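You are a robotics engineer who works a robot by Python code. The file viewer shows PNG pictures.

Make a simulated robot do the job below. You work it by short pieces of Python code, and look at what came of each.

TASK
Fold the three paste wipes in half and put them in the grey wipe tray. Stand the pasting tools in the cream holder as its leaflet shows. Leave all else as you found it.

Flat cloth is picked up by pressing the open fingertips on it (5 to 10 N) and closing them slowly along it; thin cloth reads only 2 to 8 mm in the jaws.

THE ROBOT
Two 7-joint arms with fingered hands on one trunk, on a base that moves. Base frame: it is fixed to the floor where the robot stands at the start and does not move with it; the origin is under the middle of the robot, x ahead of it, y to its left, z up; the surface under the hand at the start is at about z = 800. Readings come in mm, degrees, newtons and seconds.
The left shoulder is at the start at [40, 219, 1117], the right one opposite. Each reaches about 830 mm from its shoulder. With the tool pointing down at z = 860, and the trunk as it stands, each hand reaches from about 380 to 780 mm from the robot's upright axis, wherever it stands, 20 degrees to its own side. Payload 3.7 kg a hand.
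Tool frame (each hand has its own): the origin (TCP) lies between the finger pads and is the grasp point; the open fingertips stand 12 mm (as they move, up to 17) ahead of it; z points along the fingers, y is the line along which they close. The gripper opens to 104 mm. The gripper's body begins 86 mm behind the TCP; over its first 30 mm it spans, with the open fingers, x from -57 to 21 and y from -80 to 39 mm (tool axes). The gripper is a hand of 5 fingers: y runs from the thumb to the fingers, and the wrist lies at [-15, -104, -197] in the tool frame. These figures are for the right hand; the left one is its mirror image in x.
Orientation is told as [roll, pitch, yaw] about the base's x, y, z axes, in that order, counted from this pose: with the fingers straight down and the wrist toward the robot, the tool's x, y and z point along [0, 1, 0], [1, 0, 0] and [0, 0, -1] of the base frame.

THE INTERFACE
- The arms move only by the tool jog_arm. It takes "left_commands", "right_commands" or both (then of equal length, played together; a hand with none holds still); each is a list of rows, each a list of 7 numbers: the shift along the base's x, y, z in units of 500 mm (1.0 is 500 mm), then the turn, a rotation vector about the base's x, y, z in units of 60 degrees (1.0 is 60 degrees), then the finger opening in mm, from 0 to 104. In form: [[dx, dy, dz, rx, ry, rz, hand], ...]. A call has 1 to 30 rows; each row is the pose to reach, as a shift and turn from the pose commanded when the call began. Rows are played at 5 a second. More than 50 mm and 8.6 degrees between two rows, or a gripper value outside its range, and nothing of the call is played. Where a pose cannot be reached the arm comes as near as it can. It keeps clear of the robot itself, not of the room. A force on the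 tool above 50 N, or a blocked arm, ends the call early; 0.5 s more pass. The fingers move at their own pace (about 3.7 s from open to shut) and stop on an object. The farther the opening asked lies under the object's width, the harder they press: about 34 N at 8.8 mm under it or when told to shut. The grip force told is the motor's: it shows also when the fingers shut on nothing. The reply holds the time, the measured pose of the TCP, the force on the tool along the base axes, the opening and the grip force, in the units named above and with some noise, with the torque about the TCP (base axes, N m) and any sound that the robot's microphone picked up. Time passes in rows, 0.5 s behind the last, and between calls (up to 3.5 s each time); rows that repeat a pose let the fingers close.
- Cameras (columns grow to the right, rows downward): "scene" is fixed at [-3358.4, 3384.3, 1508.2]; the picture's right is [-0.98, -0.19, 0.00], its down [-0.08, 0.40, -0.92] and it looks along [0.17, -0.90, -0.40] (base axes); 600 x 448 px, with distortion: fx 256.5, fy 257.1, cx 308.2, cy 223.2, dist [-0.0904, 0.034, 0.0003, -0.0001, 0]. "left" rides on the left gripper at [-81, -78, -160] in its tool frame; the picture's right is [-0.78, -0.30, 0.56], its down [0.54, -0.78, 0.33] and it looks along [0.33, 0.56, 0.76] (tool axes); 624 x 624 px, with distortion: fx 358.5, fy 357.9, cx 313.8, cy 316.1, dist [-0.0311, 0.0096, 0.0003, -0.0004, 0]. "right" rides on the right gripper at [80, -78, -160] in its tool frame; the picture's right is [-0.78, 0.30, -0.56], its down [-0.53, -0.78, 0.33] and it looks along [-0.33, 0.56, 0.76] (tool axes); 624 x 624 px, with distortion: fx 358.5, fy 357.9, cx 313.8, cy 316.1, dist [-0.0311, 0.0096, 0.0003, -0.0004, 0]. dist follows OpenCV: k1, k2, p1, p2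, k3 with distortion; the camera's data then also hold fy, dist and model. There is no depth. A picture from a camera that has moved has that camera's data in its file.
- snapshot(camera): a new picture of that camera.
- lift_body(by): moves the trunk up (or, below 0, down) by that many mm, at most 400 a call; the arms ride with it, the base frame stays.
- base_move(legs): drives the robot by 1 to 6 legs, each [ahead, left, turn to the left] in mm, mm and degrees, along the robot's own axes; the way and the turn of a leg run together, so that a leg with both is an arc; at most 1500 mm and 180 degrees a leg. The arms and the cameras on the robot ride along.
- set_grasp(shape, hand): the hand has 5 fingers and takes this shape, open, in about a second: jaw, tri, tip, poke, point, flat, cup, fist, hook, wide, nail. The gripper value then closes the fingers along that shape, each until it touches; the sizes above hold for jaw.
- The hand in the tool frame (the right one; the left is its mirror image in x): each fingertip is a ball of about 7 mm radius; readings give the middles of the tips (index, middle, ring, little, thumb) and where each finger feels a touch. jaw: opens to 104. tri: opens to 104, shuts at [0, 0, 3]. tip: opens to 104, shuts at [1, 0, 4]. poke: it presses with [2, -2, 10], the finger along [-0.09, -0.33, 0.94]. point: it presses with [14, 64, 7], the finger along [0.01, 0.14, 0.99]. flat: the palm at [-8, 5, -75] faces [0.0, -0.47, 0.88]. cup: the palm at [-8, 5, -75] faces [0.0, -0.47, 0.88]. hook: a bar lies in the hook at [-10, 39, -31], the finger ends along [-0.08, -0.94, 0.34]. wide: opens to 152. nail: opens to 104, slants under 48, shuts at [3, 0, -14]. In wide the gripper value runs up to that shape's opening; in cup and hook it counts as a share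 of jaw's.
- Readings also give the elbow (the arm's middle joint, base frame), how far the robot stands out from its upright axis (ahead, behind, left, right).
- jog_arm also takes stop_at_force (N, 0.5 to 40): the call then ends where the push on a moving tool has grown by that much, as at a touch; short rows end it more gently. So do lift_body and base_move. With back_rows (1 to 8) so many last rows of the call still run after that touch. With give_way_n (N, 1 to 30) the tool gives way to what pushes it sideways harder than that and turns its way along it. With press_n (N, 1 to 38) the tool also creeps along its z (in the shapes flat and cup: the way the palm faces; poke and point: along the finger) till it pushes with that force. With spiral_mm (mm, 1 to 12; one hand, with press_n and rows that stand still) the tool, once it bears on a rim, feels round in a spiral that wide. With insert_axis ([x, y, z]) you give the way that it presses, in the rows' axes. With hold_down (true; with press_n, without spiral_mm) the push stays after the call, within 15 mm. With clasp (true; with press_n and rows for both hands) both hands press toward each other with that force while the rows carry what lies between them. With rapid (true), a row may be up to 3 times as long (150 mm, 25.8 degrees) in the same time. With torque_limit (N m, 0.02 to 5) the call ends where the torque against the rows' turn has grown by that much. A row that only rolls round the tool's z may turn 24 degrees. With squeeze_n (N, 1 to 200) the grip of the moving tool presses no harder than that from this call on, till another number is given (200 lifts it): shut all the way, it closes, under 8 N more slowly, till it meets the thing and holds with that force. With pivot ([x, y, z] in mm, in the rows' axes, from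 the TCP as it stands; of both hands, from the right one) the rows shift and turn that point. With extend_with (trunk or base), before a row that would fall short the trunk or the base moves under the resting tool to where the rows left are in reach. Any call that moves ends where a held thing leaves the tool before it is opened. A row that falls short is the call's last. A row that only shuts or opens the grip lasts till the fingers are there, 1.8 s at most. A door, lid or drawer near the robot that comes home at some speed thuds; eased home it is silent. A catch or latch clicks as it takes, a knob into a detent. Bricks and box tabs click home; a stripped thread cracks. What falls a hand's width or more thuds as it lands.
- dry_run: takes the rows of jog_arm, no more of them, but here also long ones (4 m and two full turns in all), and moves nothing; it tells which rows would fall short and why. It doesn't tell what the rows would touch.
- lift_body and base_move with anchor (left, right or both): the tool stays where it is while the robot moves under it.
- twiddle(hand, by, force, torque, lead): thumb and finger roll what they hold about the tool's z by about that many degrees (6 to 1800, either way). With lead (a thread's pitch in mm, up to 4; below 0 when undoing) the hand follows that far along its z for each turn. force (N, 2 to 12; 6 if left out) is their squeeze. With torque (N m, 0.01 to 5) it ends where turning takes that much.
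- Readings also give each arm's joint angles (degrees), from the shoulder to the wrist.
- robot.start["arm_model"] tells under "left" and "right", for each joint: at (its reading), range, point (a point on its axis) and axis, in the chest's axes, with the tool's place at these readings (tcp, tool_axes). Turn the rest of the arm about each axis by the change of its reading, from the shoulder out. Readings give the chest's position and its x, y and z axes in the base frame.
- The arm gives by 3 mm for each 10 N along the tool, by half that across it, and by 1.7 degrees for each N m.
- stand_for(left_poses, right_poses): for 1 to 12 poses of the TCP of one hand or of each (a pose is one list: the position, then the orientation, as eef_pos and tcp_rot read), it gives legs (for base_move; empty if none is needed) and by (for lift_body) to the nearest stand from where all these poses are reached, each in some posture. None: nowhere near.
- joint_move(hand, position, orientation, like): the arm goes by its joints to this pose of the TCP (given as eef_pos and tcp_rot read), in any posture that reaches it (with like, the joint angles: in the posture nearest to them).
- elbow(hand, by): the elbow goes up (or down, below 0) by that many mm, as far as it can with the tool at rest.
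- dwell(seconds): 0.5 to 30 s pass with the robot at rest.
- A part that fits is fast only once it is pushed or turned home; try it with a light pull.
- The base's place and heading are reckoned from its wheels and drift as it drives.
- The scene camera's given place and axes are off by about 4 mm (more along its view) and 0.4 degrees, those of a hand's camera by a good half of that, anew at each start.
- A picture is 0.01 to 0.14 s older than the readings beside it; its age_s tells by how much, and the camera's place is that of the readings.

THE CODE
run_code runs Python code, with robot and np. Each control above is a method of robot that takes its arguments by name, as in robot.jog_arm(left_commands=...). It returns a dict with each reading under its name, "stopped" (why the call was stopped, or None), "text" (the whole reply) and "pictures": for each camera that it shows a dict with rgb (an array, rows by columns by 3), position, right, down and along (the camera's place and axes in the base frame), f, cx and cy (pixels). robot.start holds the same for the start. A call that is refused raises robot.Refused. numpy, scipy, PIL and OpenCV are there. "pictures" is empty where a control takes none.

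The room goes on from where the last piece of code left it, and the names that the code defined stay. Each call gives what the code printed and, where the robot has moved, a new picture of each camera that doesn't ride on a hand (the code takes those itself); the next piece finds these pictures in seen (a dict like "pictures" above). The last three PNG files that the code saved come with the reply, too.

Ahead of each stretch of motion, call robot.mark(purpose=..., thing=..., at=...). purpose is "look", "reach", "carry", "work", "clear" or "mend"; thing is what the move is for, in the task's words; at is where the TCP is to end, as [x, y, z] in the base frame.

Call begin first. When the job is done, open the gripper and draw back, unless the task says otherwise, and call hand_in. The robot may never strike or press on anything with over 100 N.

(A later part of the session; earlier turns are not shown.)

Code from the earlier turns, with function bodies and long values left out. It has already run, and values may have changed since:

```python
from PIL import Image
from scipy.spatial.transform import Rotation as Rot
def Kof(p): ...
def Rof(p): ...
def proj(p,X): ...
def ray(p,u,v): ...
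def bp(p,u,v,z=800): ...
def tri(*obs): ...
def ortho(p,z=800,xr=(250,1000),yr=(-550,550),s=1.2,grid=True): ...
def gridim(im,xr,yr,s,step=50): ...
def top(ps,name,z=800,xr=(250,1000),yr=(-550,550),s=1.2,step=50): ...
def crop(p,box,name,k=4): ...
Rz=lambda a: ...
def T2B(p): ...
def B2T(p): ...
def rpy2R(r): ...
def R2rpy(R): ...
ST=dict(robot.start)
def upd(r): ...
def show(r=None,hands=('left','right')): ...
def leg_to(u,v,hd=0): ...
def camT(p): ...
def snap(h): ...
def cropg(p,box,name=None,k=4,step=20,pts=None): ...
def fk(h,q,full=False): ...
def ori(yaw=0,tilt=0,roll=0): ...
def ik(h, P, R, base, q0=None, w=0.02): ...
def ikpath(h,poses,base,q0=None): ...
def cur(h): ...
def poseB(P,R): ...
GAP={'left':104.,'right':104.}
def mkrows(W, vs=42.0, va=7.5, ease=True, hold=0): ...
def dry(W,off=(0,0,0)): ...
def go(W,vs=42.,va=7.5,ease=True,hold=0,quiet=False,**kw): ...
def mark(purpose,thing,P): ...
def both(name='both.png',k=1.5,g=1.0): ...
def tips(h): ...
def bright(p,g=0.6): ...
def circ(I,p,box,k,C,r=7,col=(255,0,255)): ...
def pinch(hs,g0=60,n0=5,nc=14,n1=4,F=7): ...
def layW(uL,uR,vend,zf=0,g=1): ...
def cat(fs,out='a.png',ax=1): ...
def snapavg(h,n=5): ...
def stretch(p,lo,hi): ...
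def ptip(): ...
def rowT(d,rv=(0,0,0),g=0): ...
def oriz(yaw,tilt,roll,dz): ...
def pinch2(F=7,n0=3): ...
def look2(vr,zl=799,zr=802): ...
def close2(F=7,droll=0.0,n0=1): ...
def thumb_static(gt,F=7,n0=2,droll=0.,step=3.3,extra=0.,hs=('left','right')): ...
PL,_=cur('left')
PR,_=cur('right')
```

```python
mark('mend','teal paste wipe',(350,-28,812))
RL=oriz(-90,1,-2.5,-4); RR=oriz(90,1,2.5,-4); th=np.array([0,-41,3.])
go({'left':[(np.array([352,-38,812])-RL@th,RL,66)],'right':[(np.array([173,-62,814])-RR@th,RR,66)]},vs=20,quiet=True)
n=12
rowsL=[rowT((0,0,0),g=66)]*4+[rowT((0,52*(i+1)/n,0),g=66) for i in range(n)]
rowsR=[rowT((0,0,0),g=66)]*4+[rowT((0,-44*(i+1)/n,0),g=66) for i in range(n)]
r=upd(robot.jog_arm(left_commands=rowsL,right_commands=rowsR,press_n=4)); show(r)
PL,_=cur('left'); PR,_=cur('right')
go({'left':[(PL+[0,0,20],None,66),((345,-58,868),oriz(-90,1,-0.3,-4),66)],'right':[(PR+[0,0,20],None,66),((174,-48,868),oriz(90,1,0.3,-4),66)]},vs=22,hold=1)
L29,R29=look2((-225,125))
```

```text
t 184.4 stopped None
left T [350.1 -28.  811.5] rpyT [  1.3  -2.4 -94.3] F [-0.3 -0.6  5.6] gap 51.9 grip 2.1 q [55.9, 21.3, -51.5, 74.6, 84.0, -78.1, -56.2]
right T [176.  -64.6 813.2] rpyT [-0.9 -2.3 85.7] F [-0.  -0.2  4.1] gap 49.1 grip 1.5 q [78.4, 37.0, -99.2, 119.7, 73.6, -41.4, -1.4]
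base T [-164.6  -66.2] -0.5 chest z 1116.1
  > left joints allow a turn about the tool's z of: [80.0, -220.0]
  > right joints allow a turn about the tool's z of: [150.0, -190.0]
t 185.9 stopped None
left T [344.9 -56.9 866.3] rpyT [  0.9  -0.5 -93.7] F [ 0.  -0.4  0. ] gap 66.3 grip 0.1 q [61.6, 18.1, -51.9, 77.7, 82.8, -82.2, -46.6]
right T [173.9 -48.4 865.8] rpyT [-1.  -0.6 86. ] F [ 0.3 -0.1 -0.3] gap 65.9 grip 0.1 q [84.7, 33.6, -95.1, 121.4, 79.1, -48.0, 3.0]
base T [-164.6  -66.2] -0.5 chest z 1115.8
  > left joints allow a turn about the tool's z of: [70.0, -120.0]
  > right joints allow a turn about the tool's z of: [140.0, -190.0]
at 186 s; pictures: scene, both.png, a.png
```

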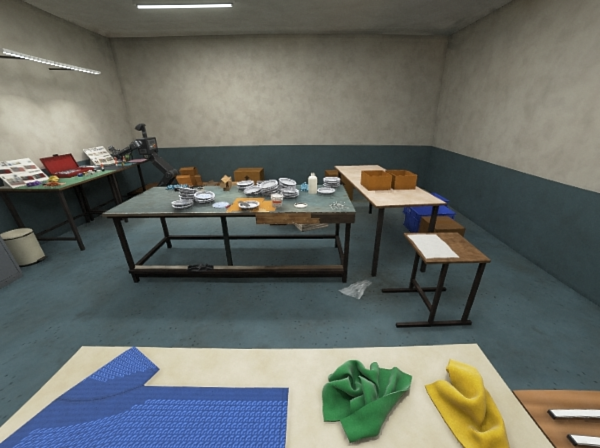

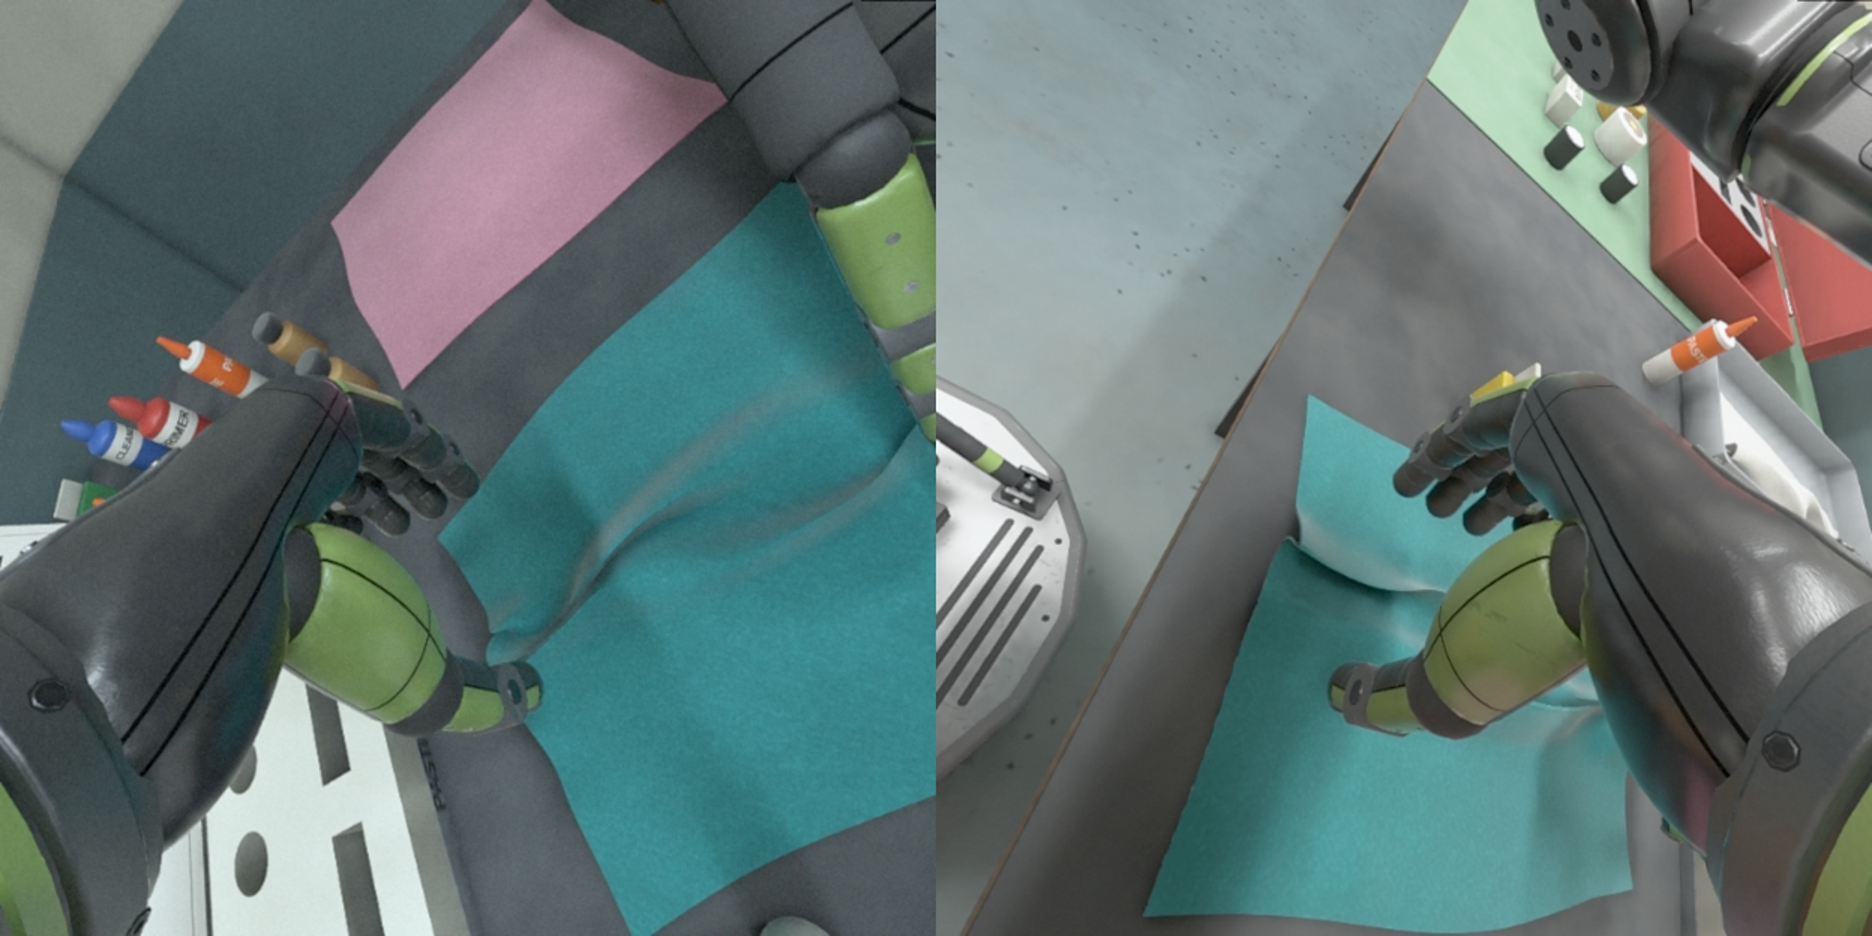

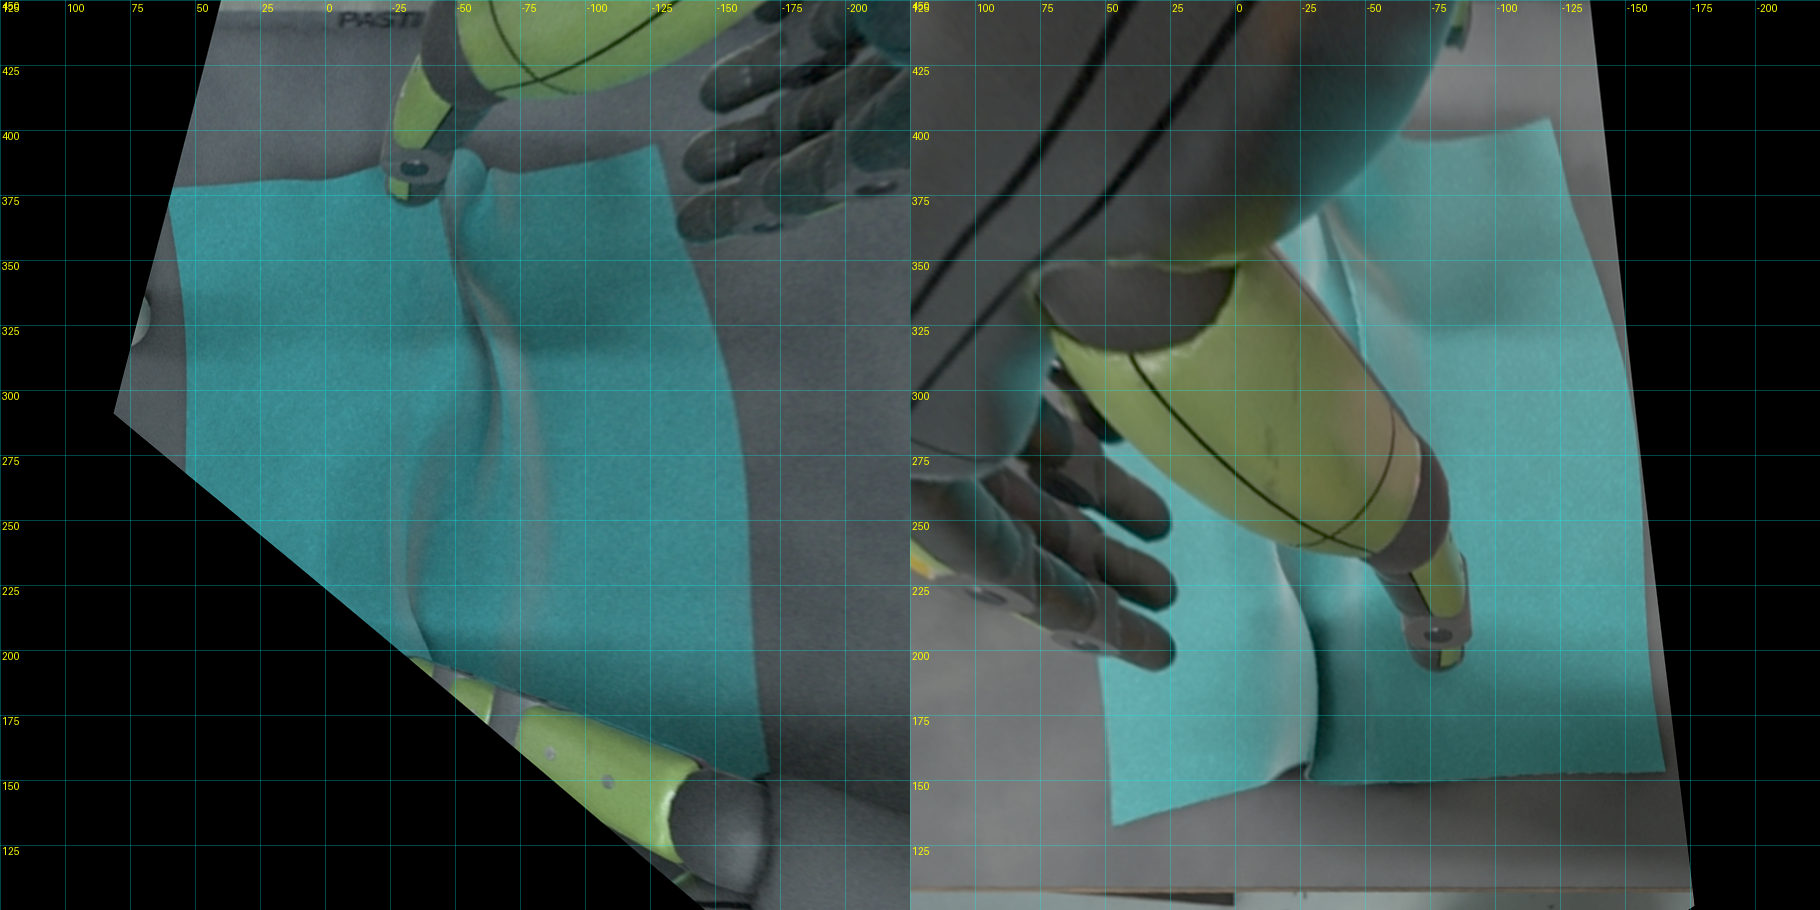

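```python
L29,R29=snapavg('left',5),snapavg('right',5)
A=cropg(stretch(L29,10,150),(270,280,490,500),k=4); B=cropg(stretch(R29,0,150),(200,300,480,520),k=4)
Image.fromarray(np.hstack([A,B])).save('a.png')
```

```text
at 186 s; pictures: a.png
```

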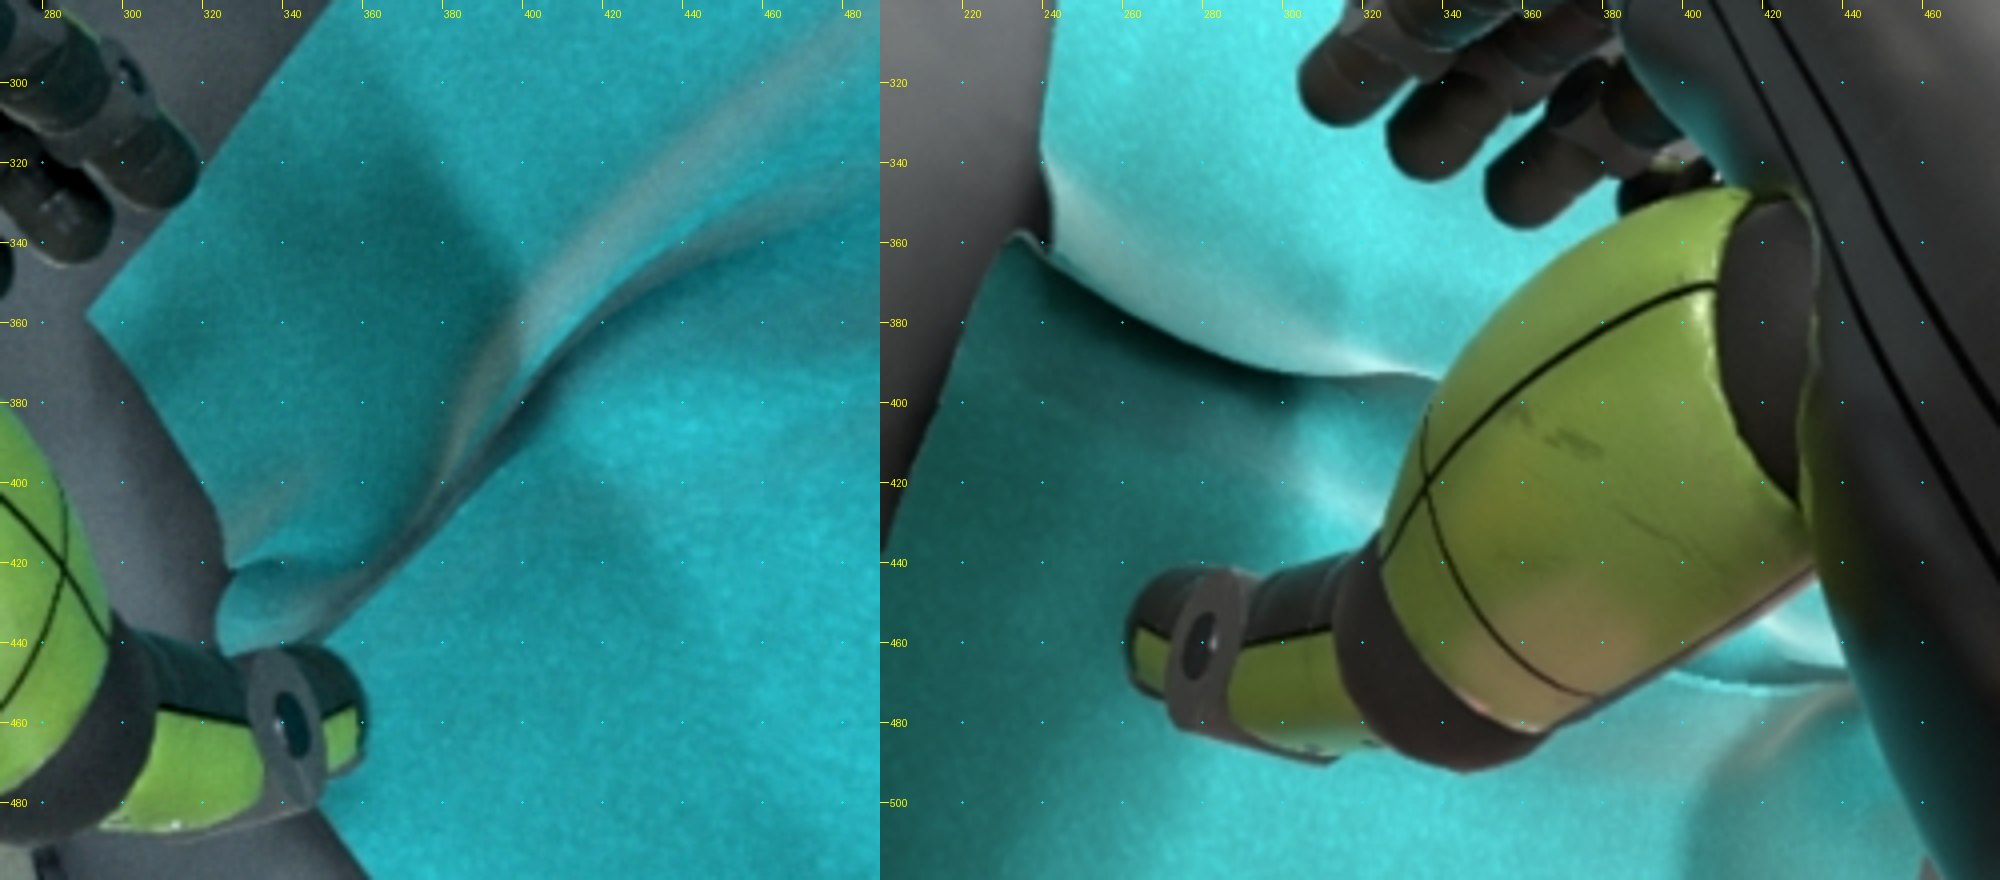

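```python
mark('mend','teal paste wipe',(348,-50,811))
go({'left':[((346,-47,840),oriz(-90,1,0,3),61),((346,-46,815),None,61)],'right':[((175,-24,842),oriz(90,1,0.5,3),52),((175,-21,817),None,52)]},vs=12,hold=1,quiet=True)
n=12
rowsL=[rowT((0,0,0),g=61)]*5+[rowT((0,-6*(i+1)/n,0),g=61+43*(i+1)/n) for i in range(n)]
rowsR=[rowT((0,0,0),g=52)]*5+[rowT((0,-4*(i+1)/n,0),g=52+42*(i+1)/n) for i in range(n)]
r=upd(robot.jog_arm(left_commands=rowsL+[rowsL[-1]]*3,right_commands=rowsR+[rowsR[-1]]*3,press_n=6)); show(r); GAP['left']=104; GAP['right']=94
for h in('left','right'): print(h,'torque T',np.round(B2T(ST[h+'_torque'])*1000),tips(h)[[0,1,4]])
L30,R30=look2((-225,125))
```

```text
t 195.1 stopped None
left T [346.5 -54.5 808.4] rpyT [  1.   -0.6 -87. ] F [-0.4 -1.5  6.1] gap 95.2 grip 0.1 q [55.2, 19.3, -53.1, 78.2, 77.2, -74.7, -44.2]
right T [175.5 -25.3 812.1] rpyT [-1.3 -0.3 93.1] F [ 0.6 -1.5  7.6] gap 92.0 grip 3.2 q [79.2, 27.7, -98.7, 113.3, 79.1, -44.2, -8.0]
base T [-164.6  -66.2] -0.5 chest z 1115.7
  > left joints allow a turn about the tool's z of: [70.0, -90.0]
  > right joints allow a turn about the tool's z of: [150.0, -180.0]
left torque T [-270.  -82.  -30.] [[ 344.3 -113.5  806.6]
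 [ 360.9 -113.4  806.1]
 [ 344.3    4.9  806.2]]
right torque T [-46.  29. -10.] [[168.3  21.4 807.3]
 [182.9  31.2 808.8]
 [178.6 -72.4 808.1]]
at 196 s; pictures: scene, both.png, a.png
```

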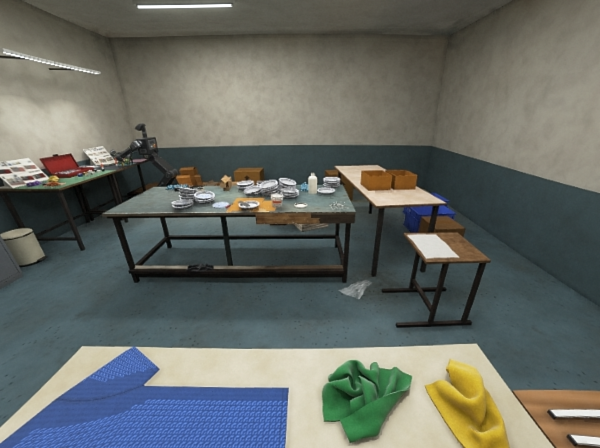

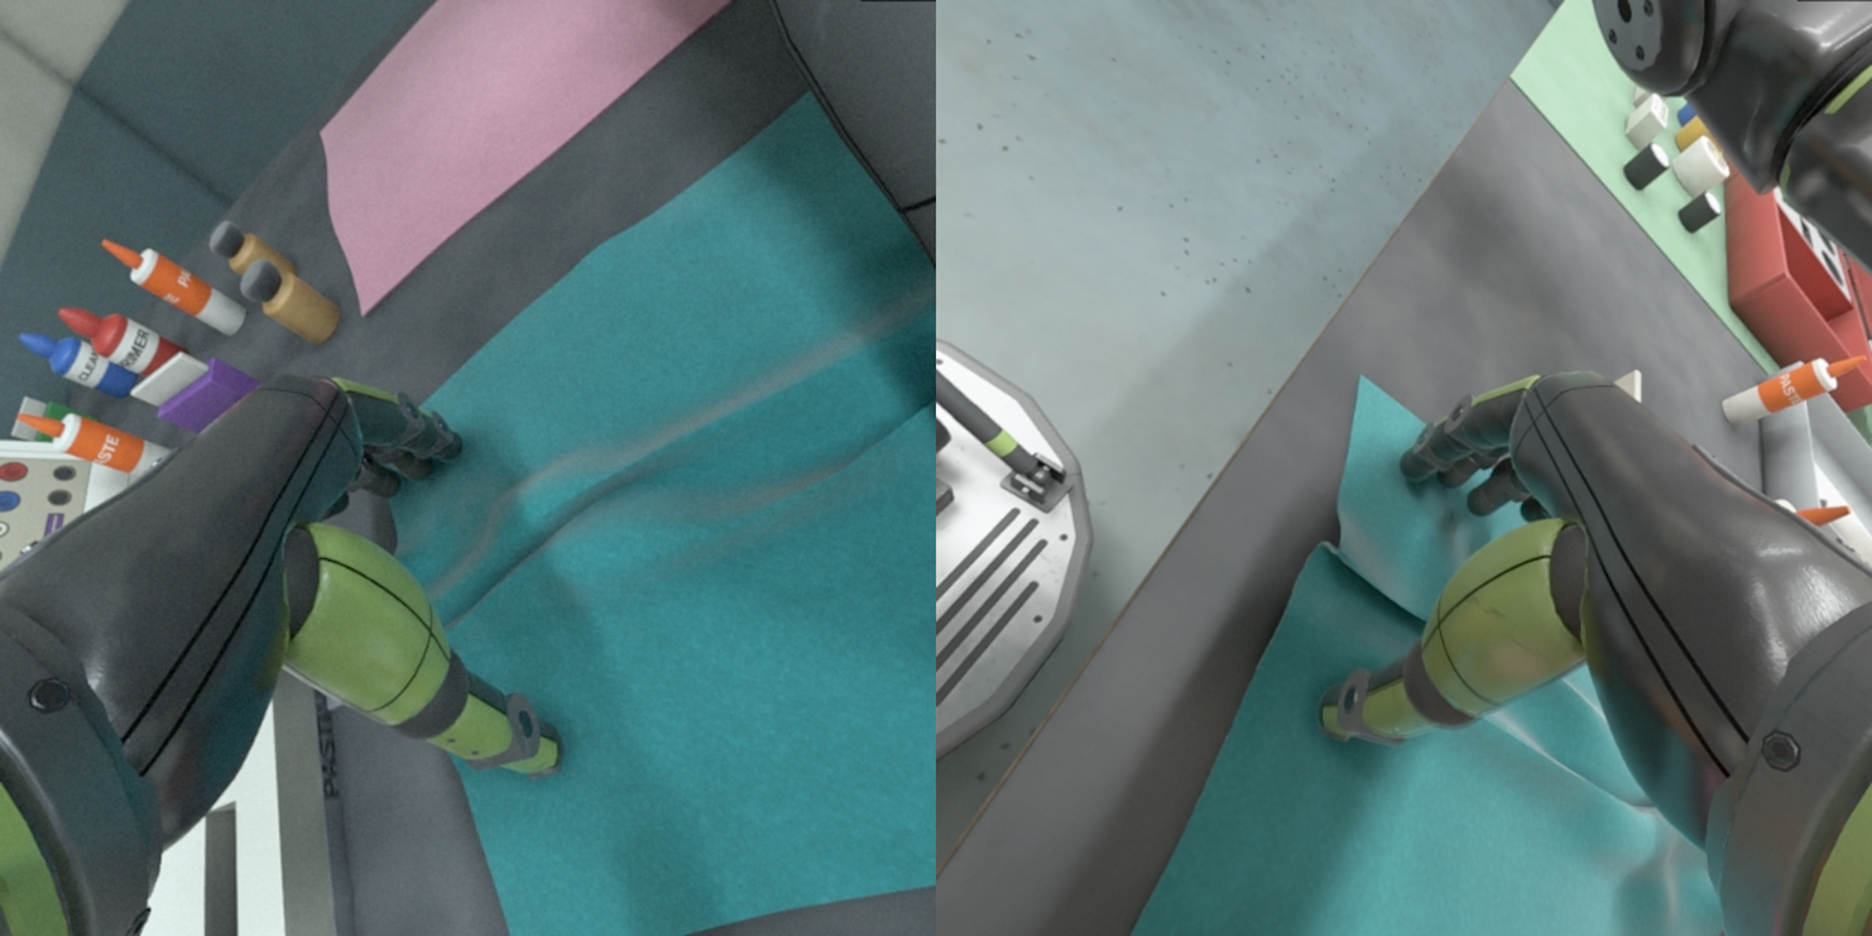

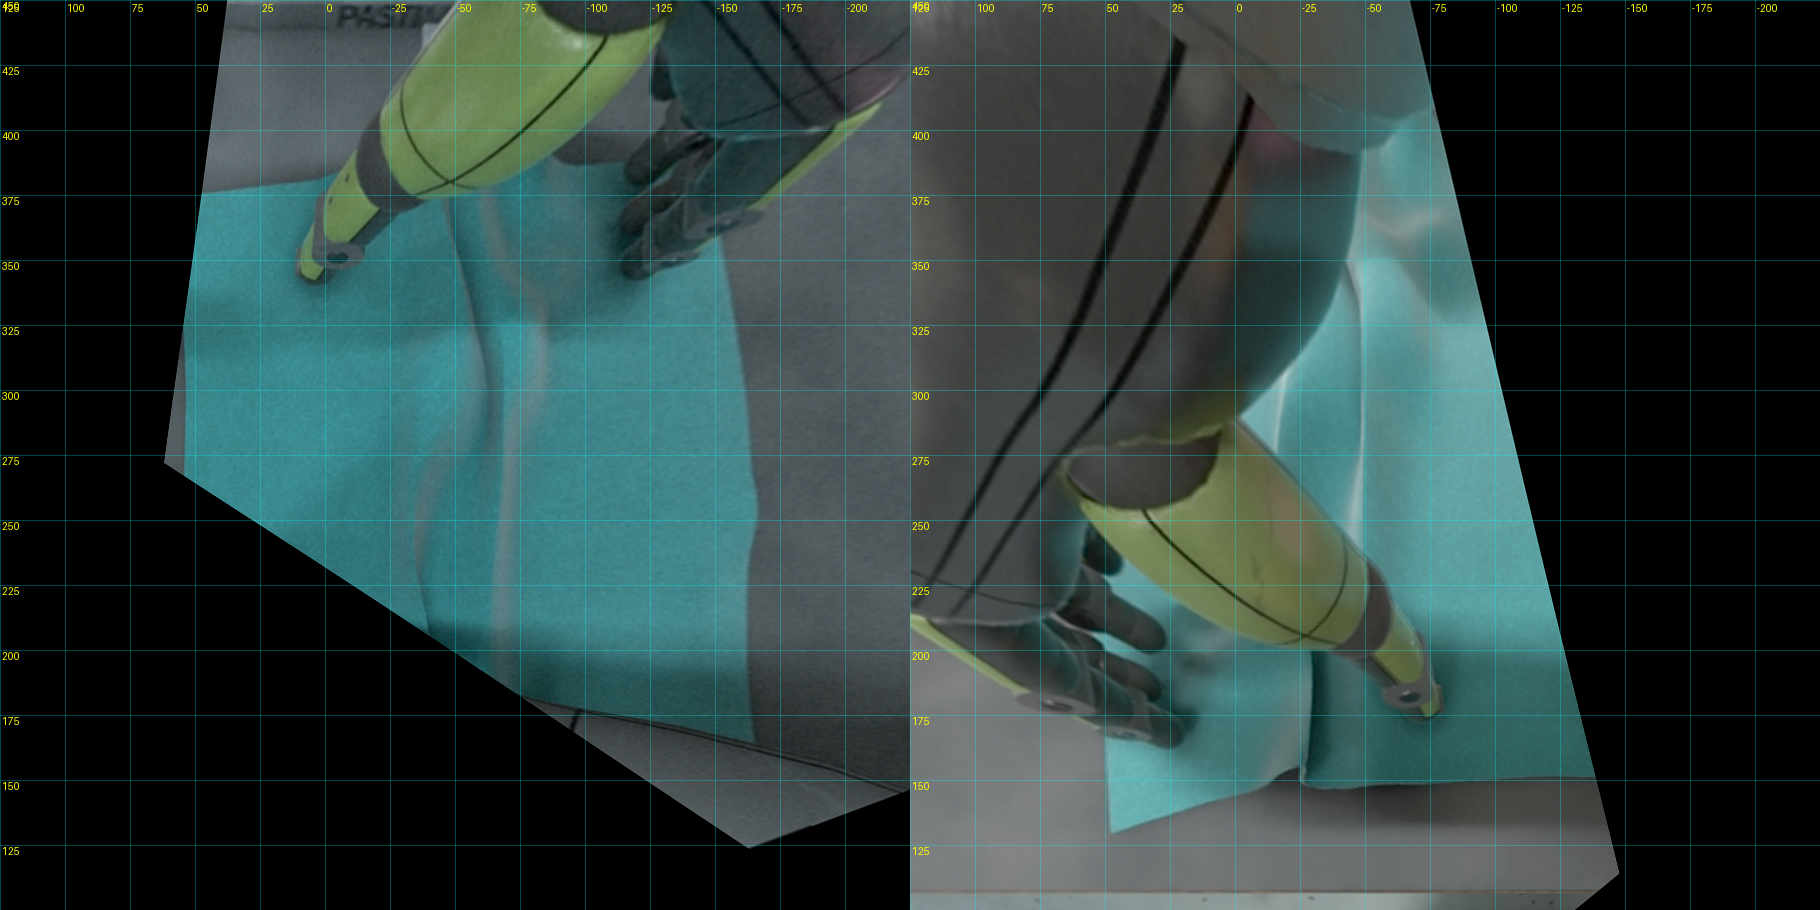

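```python
mark('work','teal paste wipe',(345,-48,810))
PL,_=cur('left'); PR,_=cur('right')
go({'left':[(PL+[0,0,14],None,100),((345,-48,830),oriz(-90,1,-0.5,4),65),((345,-48,822),None,65),((345,-48,815),None,65)],'right':[(PR+[0,0,14],None,92),((175,-45,832),oriz(90,1,0.7,4),80),((175,-55,826),None,80),((175,-55.5,817),None,80)]},vs=5,hold=1,quiet=True)
print(ST['left_finger_gap'],ST['right_finger_gap'])
def closeto(gl,gr,F=6,n0=5,n=9,sq=6):
    g={'left':(GAP['left'],gl),'right':(GAP['right'],gr)}
    cmd={h+'_commands':[rowT((0,0,0),g=float(x)) for x in [g[h][0]]*n0+list(np.linspace(*g[h],n+1)[1:])+[g[h][1]]*1] for h in g}
    r=upd(robot.jog_arm(**cmd,press_n=F,squeeze_n=sq)); show(r); GAP['left'],GAP['right']=gl,gr
    for h in g: print(h,'torque',np.round(B2T(ST[h+'_torque'])*1000),np.round(tips(h)[[0,1,4]],1).tolist())
closeto(36,45,sq=12)
L31,R31=look2((-225,125))
```

```text
65.9 80.7
t 203.2 stopped stopped in row 9 (left hand): the held thing left the tool; the commanded pose is now the measured one
left T [345.  -48.9 810.5] rpyT [  0.8  -0.5 -87. ] F [ 0.1 -0.9  1.9] gap 51.5 grip 0.1 q [54.9, 20.1, -52.5, 79.3, 77.3, -75.3, -44.0]
right T [175.2 -54.2 811.8] rpyT [-1.1 -0.2 93.2] F [-0.4  0.5  0.4] gap 70.2 grip 0.0 q [78.6, 33.1, -98.1, 116.0, 81.0, -44.6, -12.0]
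base T [-164.6  -66.2] -0.5 chest z 1115.9
  > left joints allow a turn about the tool's z of: [80.0, -130.0]
  > right joints allow a turn about the tool's z of: [150.0, -180.0]
  > stopped in row 9 (left hand): the held thing left the tool; the commanded pose is now the measured one
left torque [133.   6.   0.] [[341.3, -82.1, 806.8], [357.6, -81.5, 807.2], [342.6, -14.9, 807.6]]
right torque [-48. -42. -10.] [[167.5, -16.1, 807.5], [184.8, -12.3, 808.7], [177.3, -100.2, 808.7]]
at 203 s; pictures: scene, both.png, a.png
```

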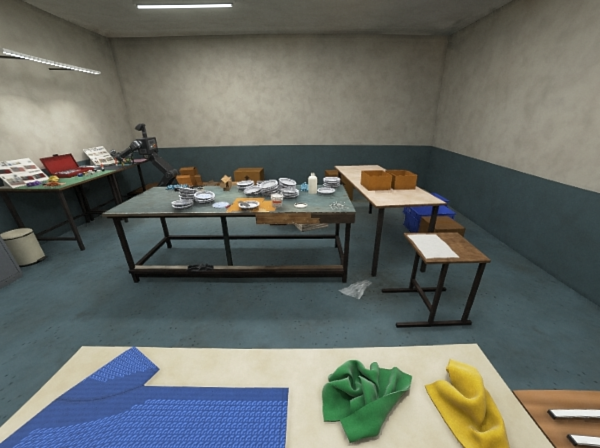

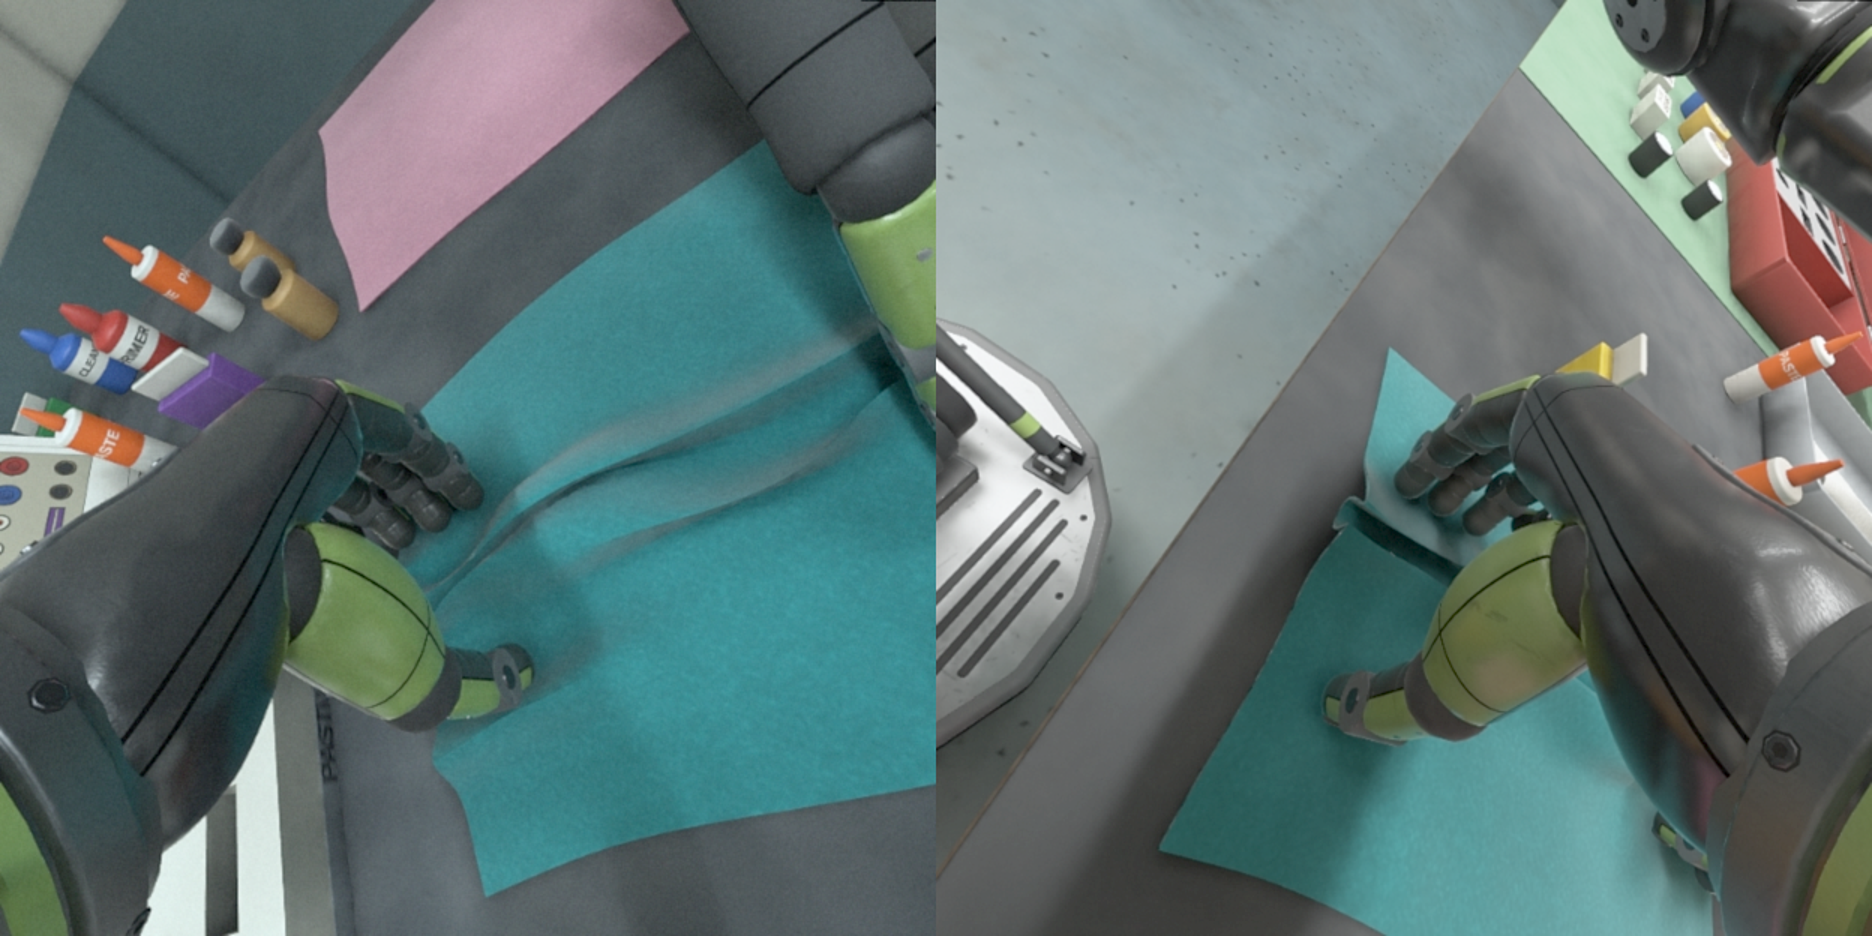

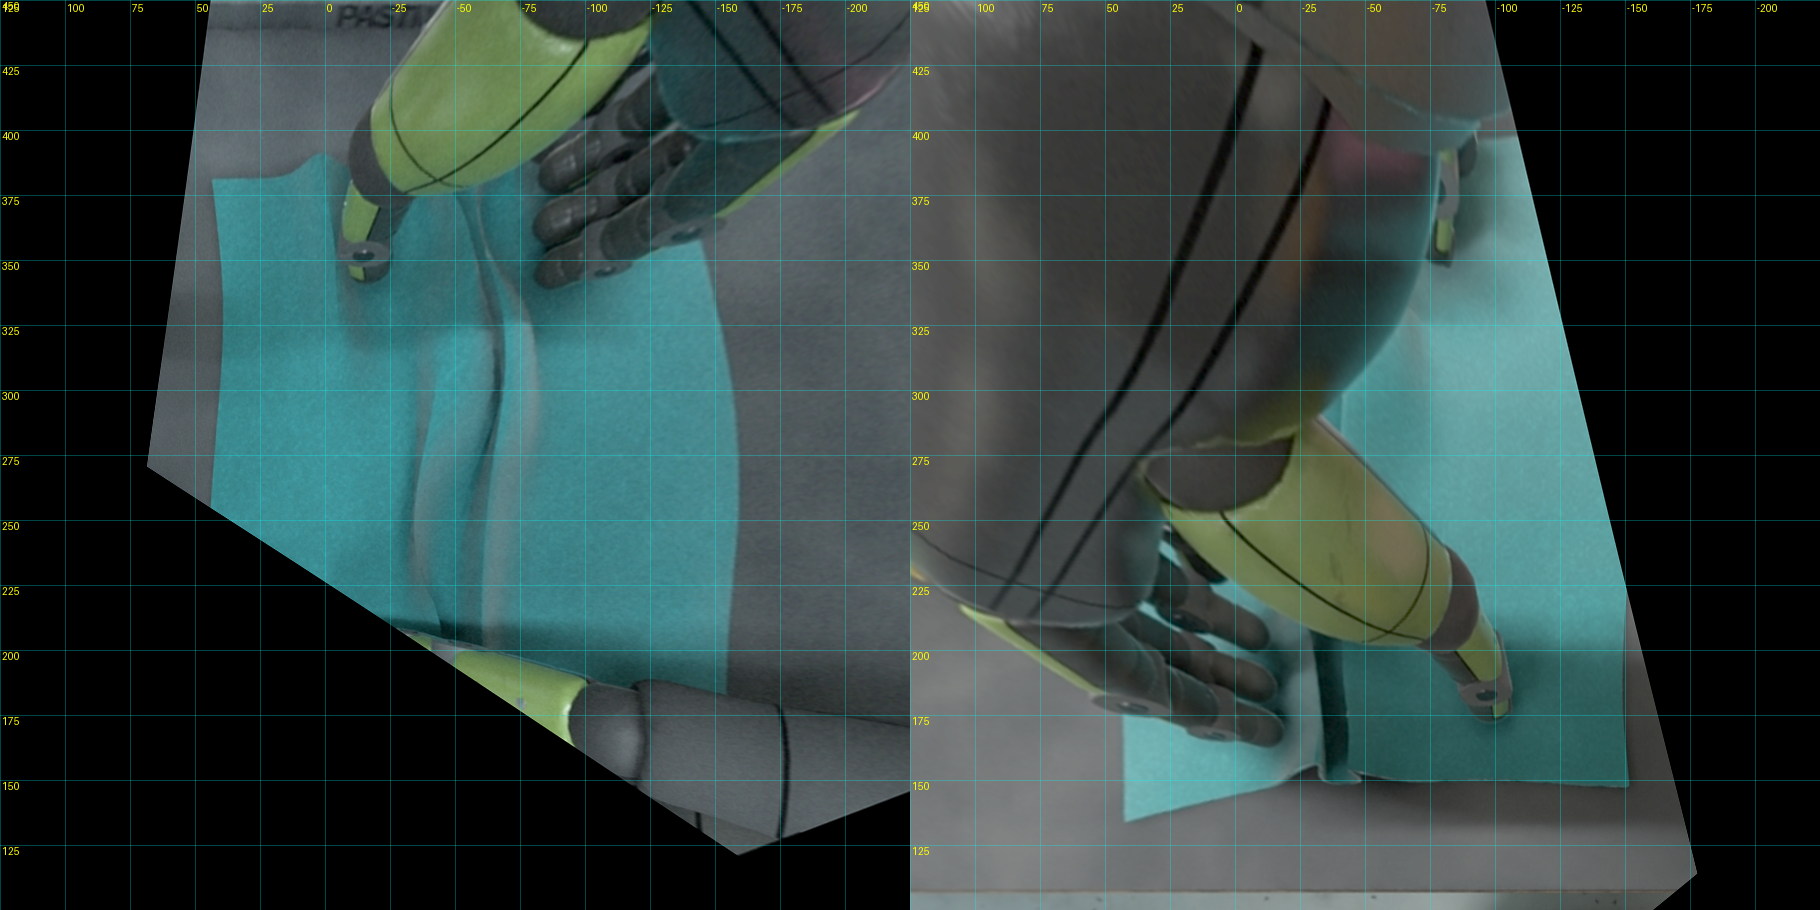

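```python
def close_rest(frac=0.6,F=5,sq=9,n0=2):
    hs=('left','right')
    for k in range(4):
        g={h:max(1.5,(ST[h+'_fingertips'][0][1]+ST[h+'_fingertips'][1][1])/2-ST[h+'_fingertips'][4][1]-15.5) for h in hs}
        n=max(2,int(max(g.values())/3.6)); cmd={}
        for h in hs:
            P,R=cur(h); y=R[:,1].copy(); y[2]=0; y/=np.linalg.norm(y)
            gs=np.linspace(g[h],1,n+1)[1:]
            rows=[rowT((0,0,0),g=float(g[h]))]*n0+[rowT(y*frac*(x-g[h])/2,g=float(x)) for x in gs]
            cmd[h+'_commands']=rows+[rows[-1]]*5
        r=upd(robot.jog_arm(**cmd,press_n=F,squeeze_n=sq)); show(r)
        for h in hs: print(h,'torque',np.round(B2T(ST[h+'_torque'])*1000),np.round(tips(h)[[0,1,4]],1).tolist())
        if not r['stopped'] or max(ST[h+'_finger_gap'] for h in hs)<18: break
    GAP['left']=GAP['right']=1
close_rest()
L32,R32=look2((-225,125))
```

```text
t 209.4 stopped None
left T [343.8 -35.4 809.9] rpyT [  1.   -0.9 -87.1] F [-0.1 -3.9  5.3] gap 12.9 grip 9.3 q [54.2, 21.9, -51.7, 80.1, 78.3, -75.5, -45.3]
right T [177.3 -73.  811. ] rpyT [-1.3 -0.7 93.2] F [0.2 3.4 4.3] gap 18.7 grip 9.1 q [78.1, 36.9, -97.8, 117.0, 83.0, -44.2, -16.0]
base T [-164.6  -66.2] -0.5 chest z 1115.6
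  > left joints allow a turn about the tool's z of: [90.0, -130.0]
  > right joints allow a turn about the tool's z of: [100.0, -180.0]
left torque [-16.  23.   0.] [[338.6, -51.8, 806.2], [355.5, -46.3, 807.3], [342.3, -32.8, 809.9]]
right torque [118.  90.  50.] [[170.4, -58.2, 807.8], [187.4, -56.7, 808.3], [176.7, -79.3, 810.6]]
at 209 s; pictures: scene, both.png, a.png
```

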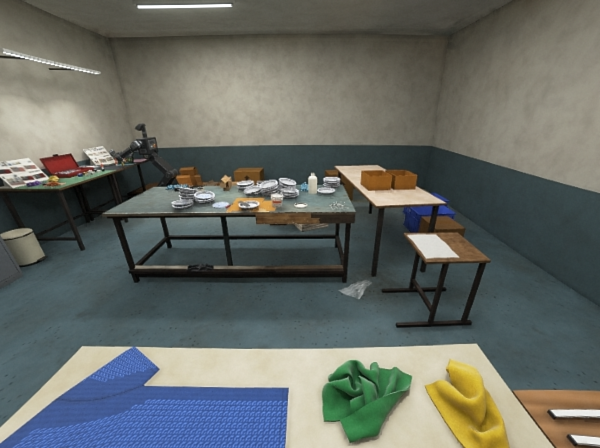

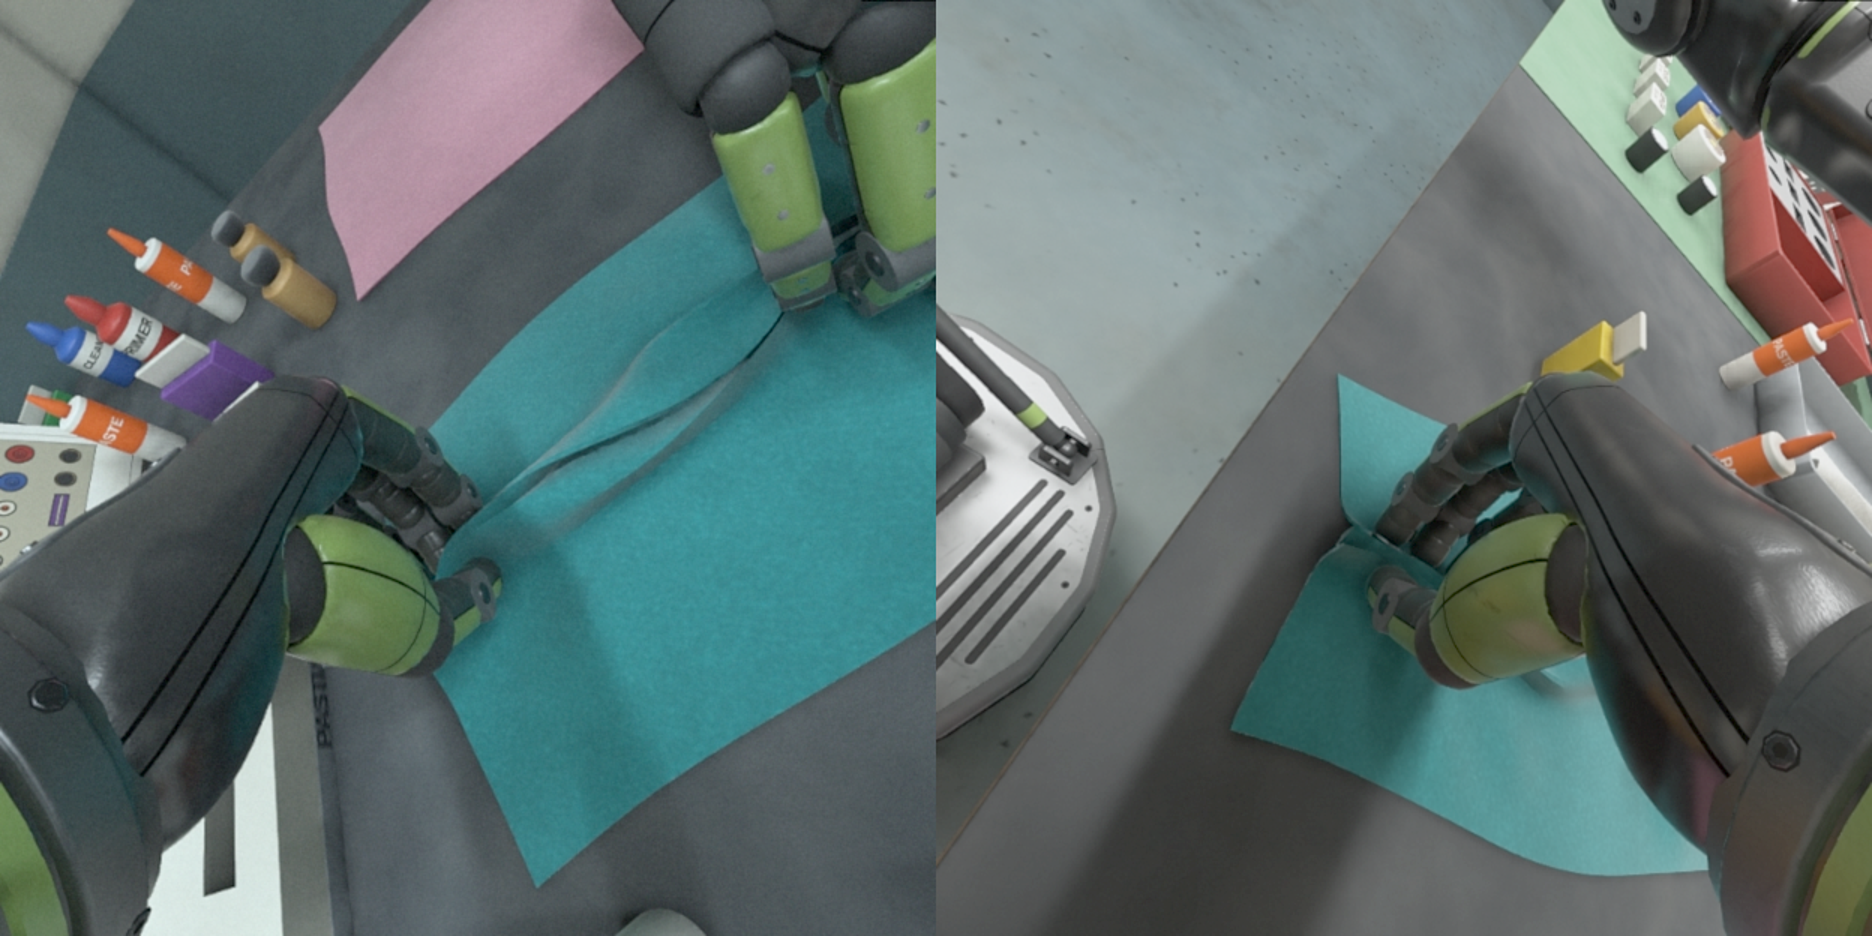

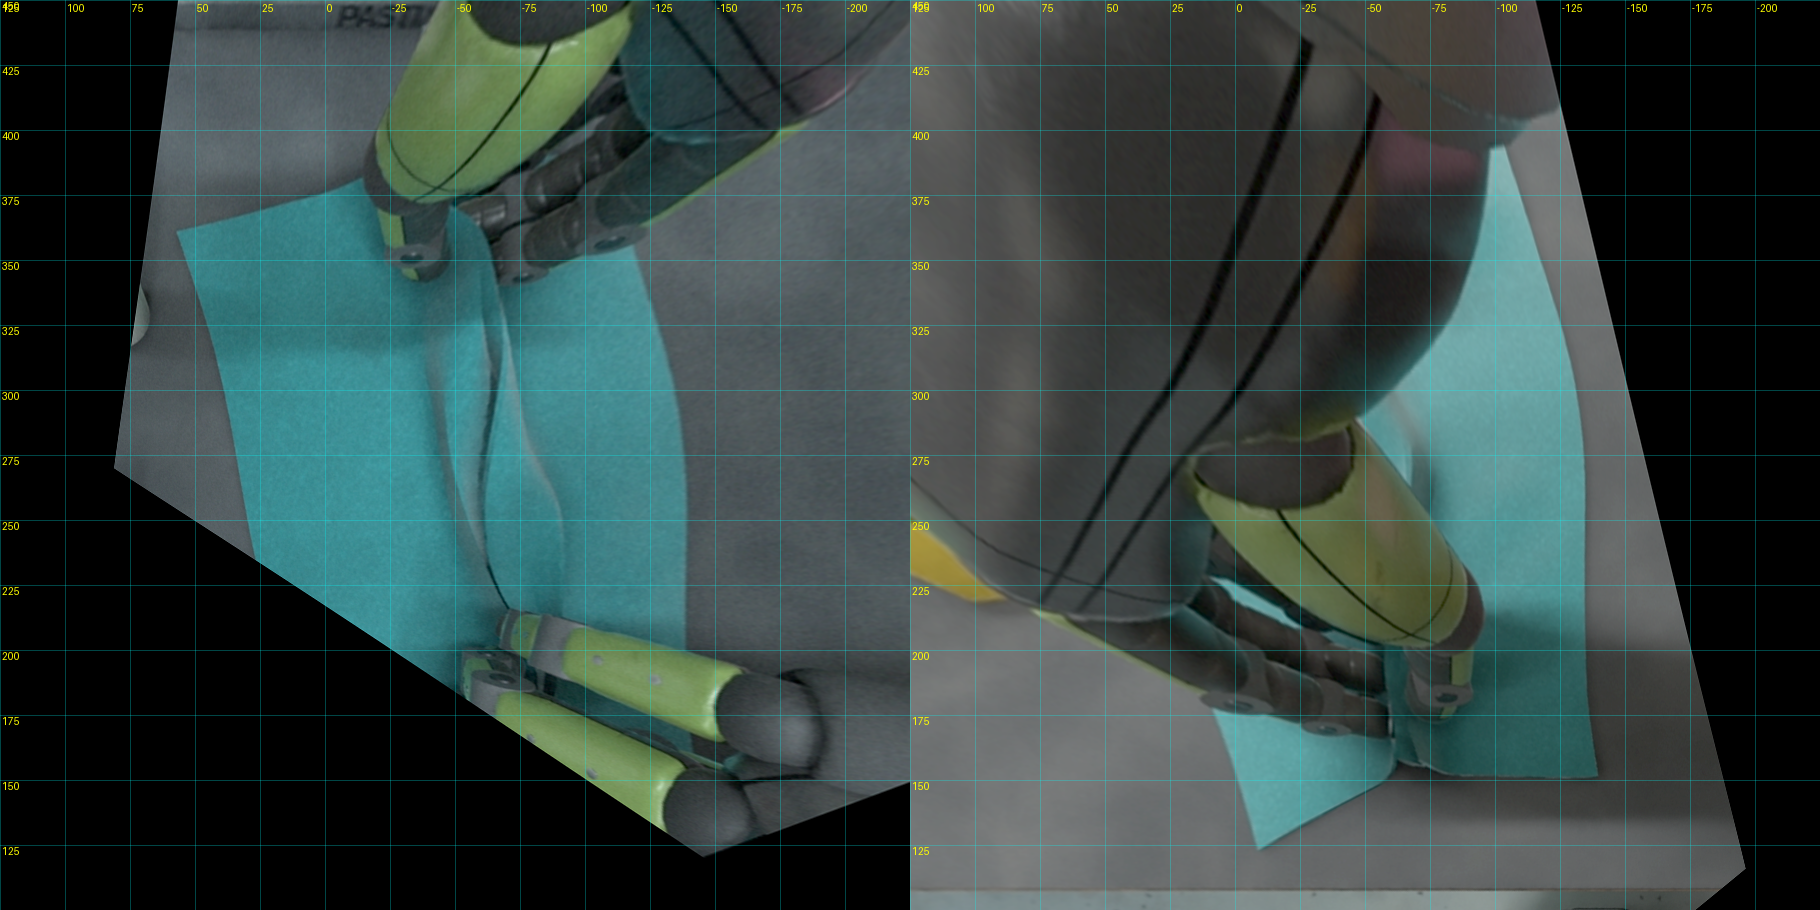

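```python
mark('work','teal paste wipe',(338,40,1045))
PL,_=cur('left'); PR,_=cur('right')
r=go({'left':[(PL+[0,0,22],None,1),((346,-48,930),ori(-90,4),1),((342,-20,1030),ori(-90,8),1),((340,50,1045),ori(-90,10),1)],'right':[(PR+[0,0,22],None,1),((173,-56,932),ori(90,2),1),((168,-25,1032),ori(90,4),1),((166,46,1047),ori(90,5),1)]},vs=26)
L33,R33=both(g=0.7)
```

```text
t 213.1 stopped None
left T [ 341.5   52.4 1041.8] rpyT [  9.    0.1 -89.1] F [-0.3 -0.2  0.1] gap 10.1 grip 9.1 q [74.2, 30.6, -39.1, 89.0, 90.1, -97.1, -38.9]
right T [ 166.1   44.4 1044.2] rpyT [-4.2  0.  90.3] F [ 0.4  0.1 -0.6] gap 14.0 grip 9.1 q [105.3, 15.2, -81.2, 108.5, 100.7, -60.6, 5.1]
base T [-164.6  -66.2] -0.5 chest z 1115.2
  > left joints allow a turn about the tool's z of: [120.0, -110.0]
  > right joints allow a turn about the tool's z of: [140.0, -130.0]
at 213 s; pictures: scene, both.png
```

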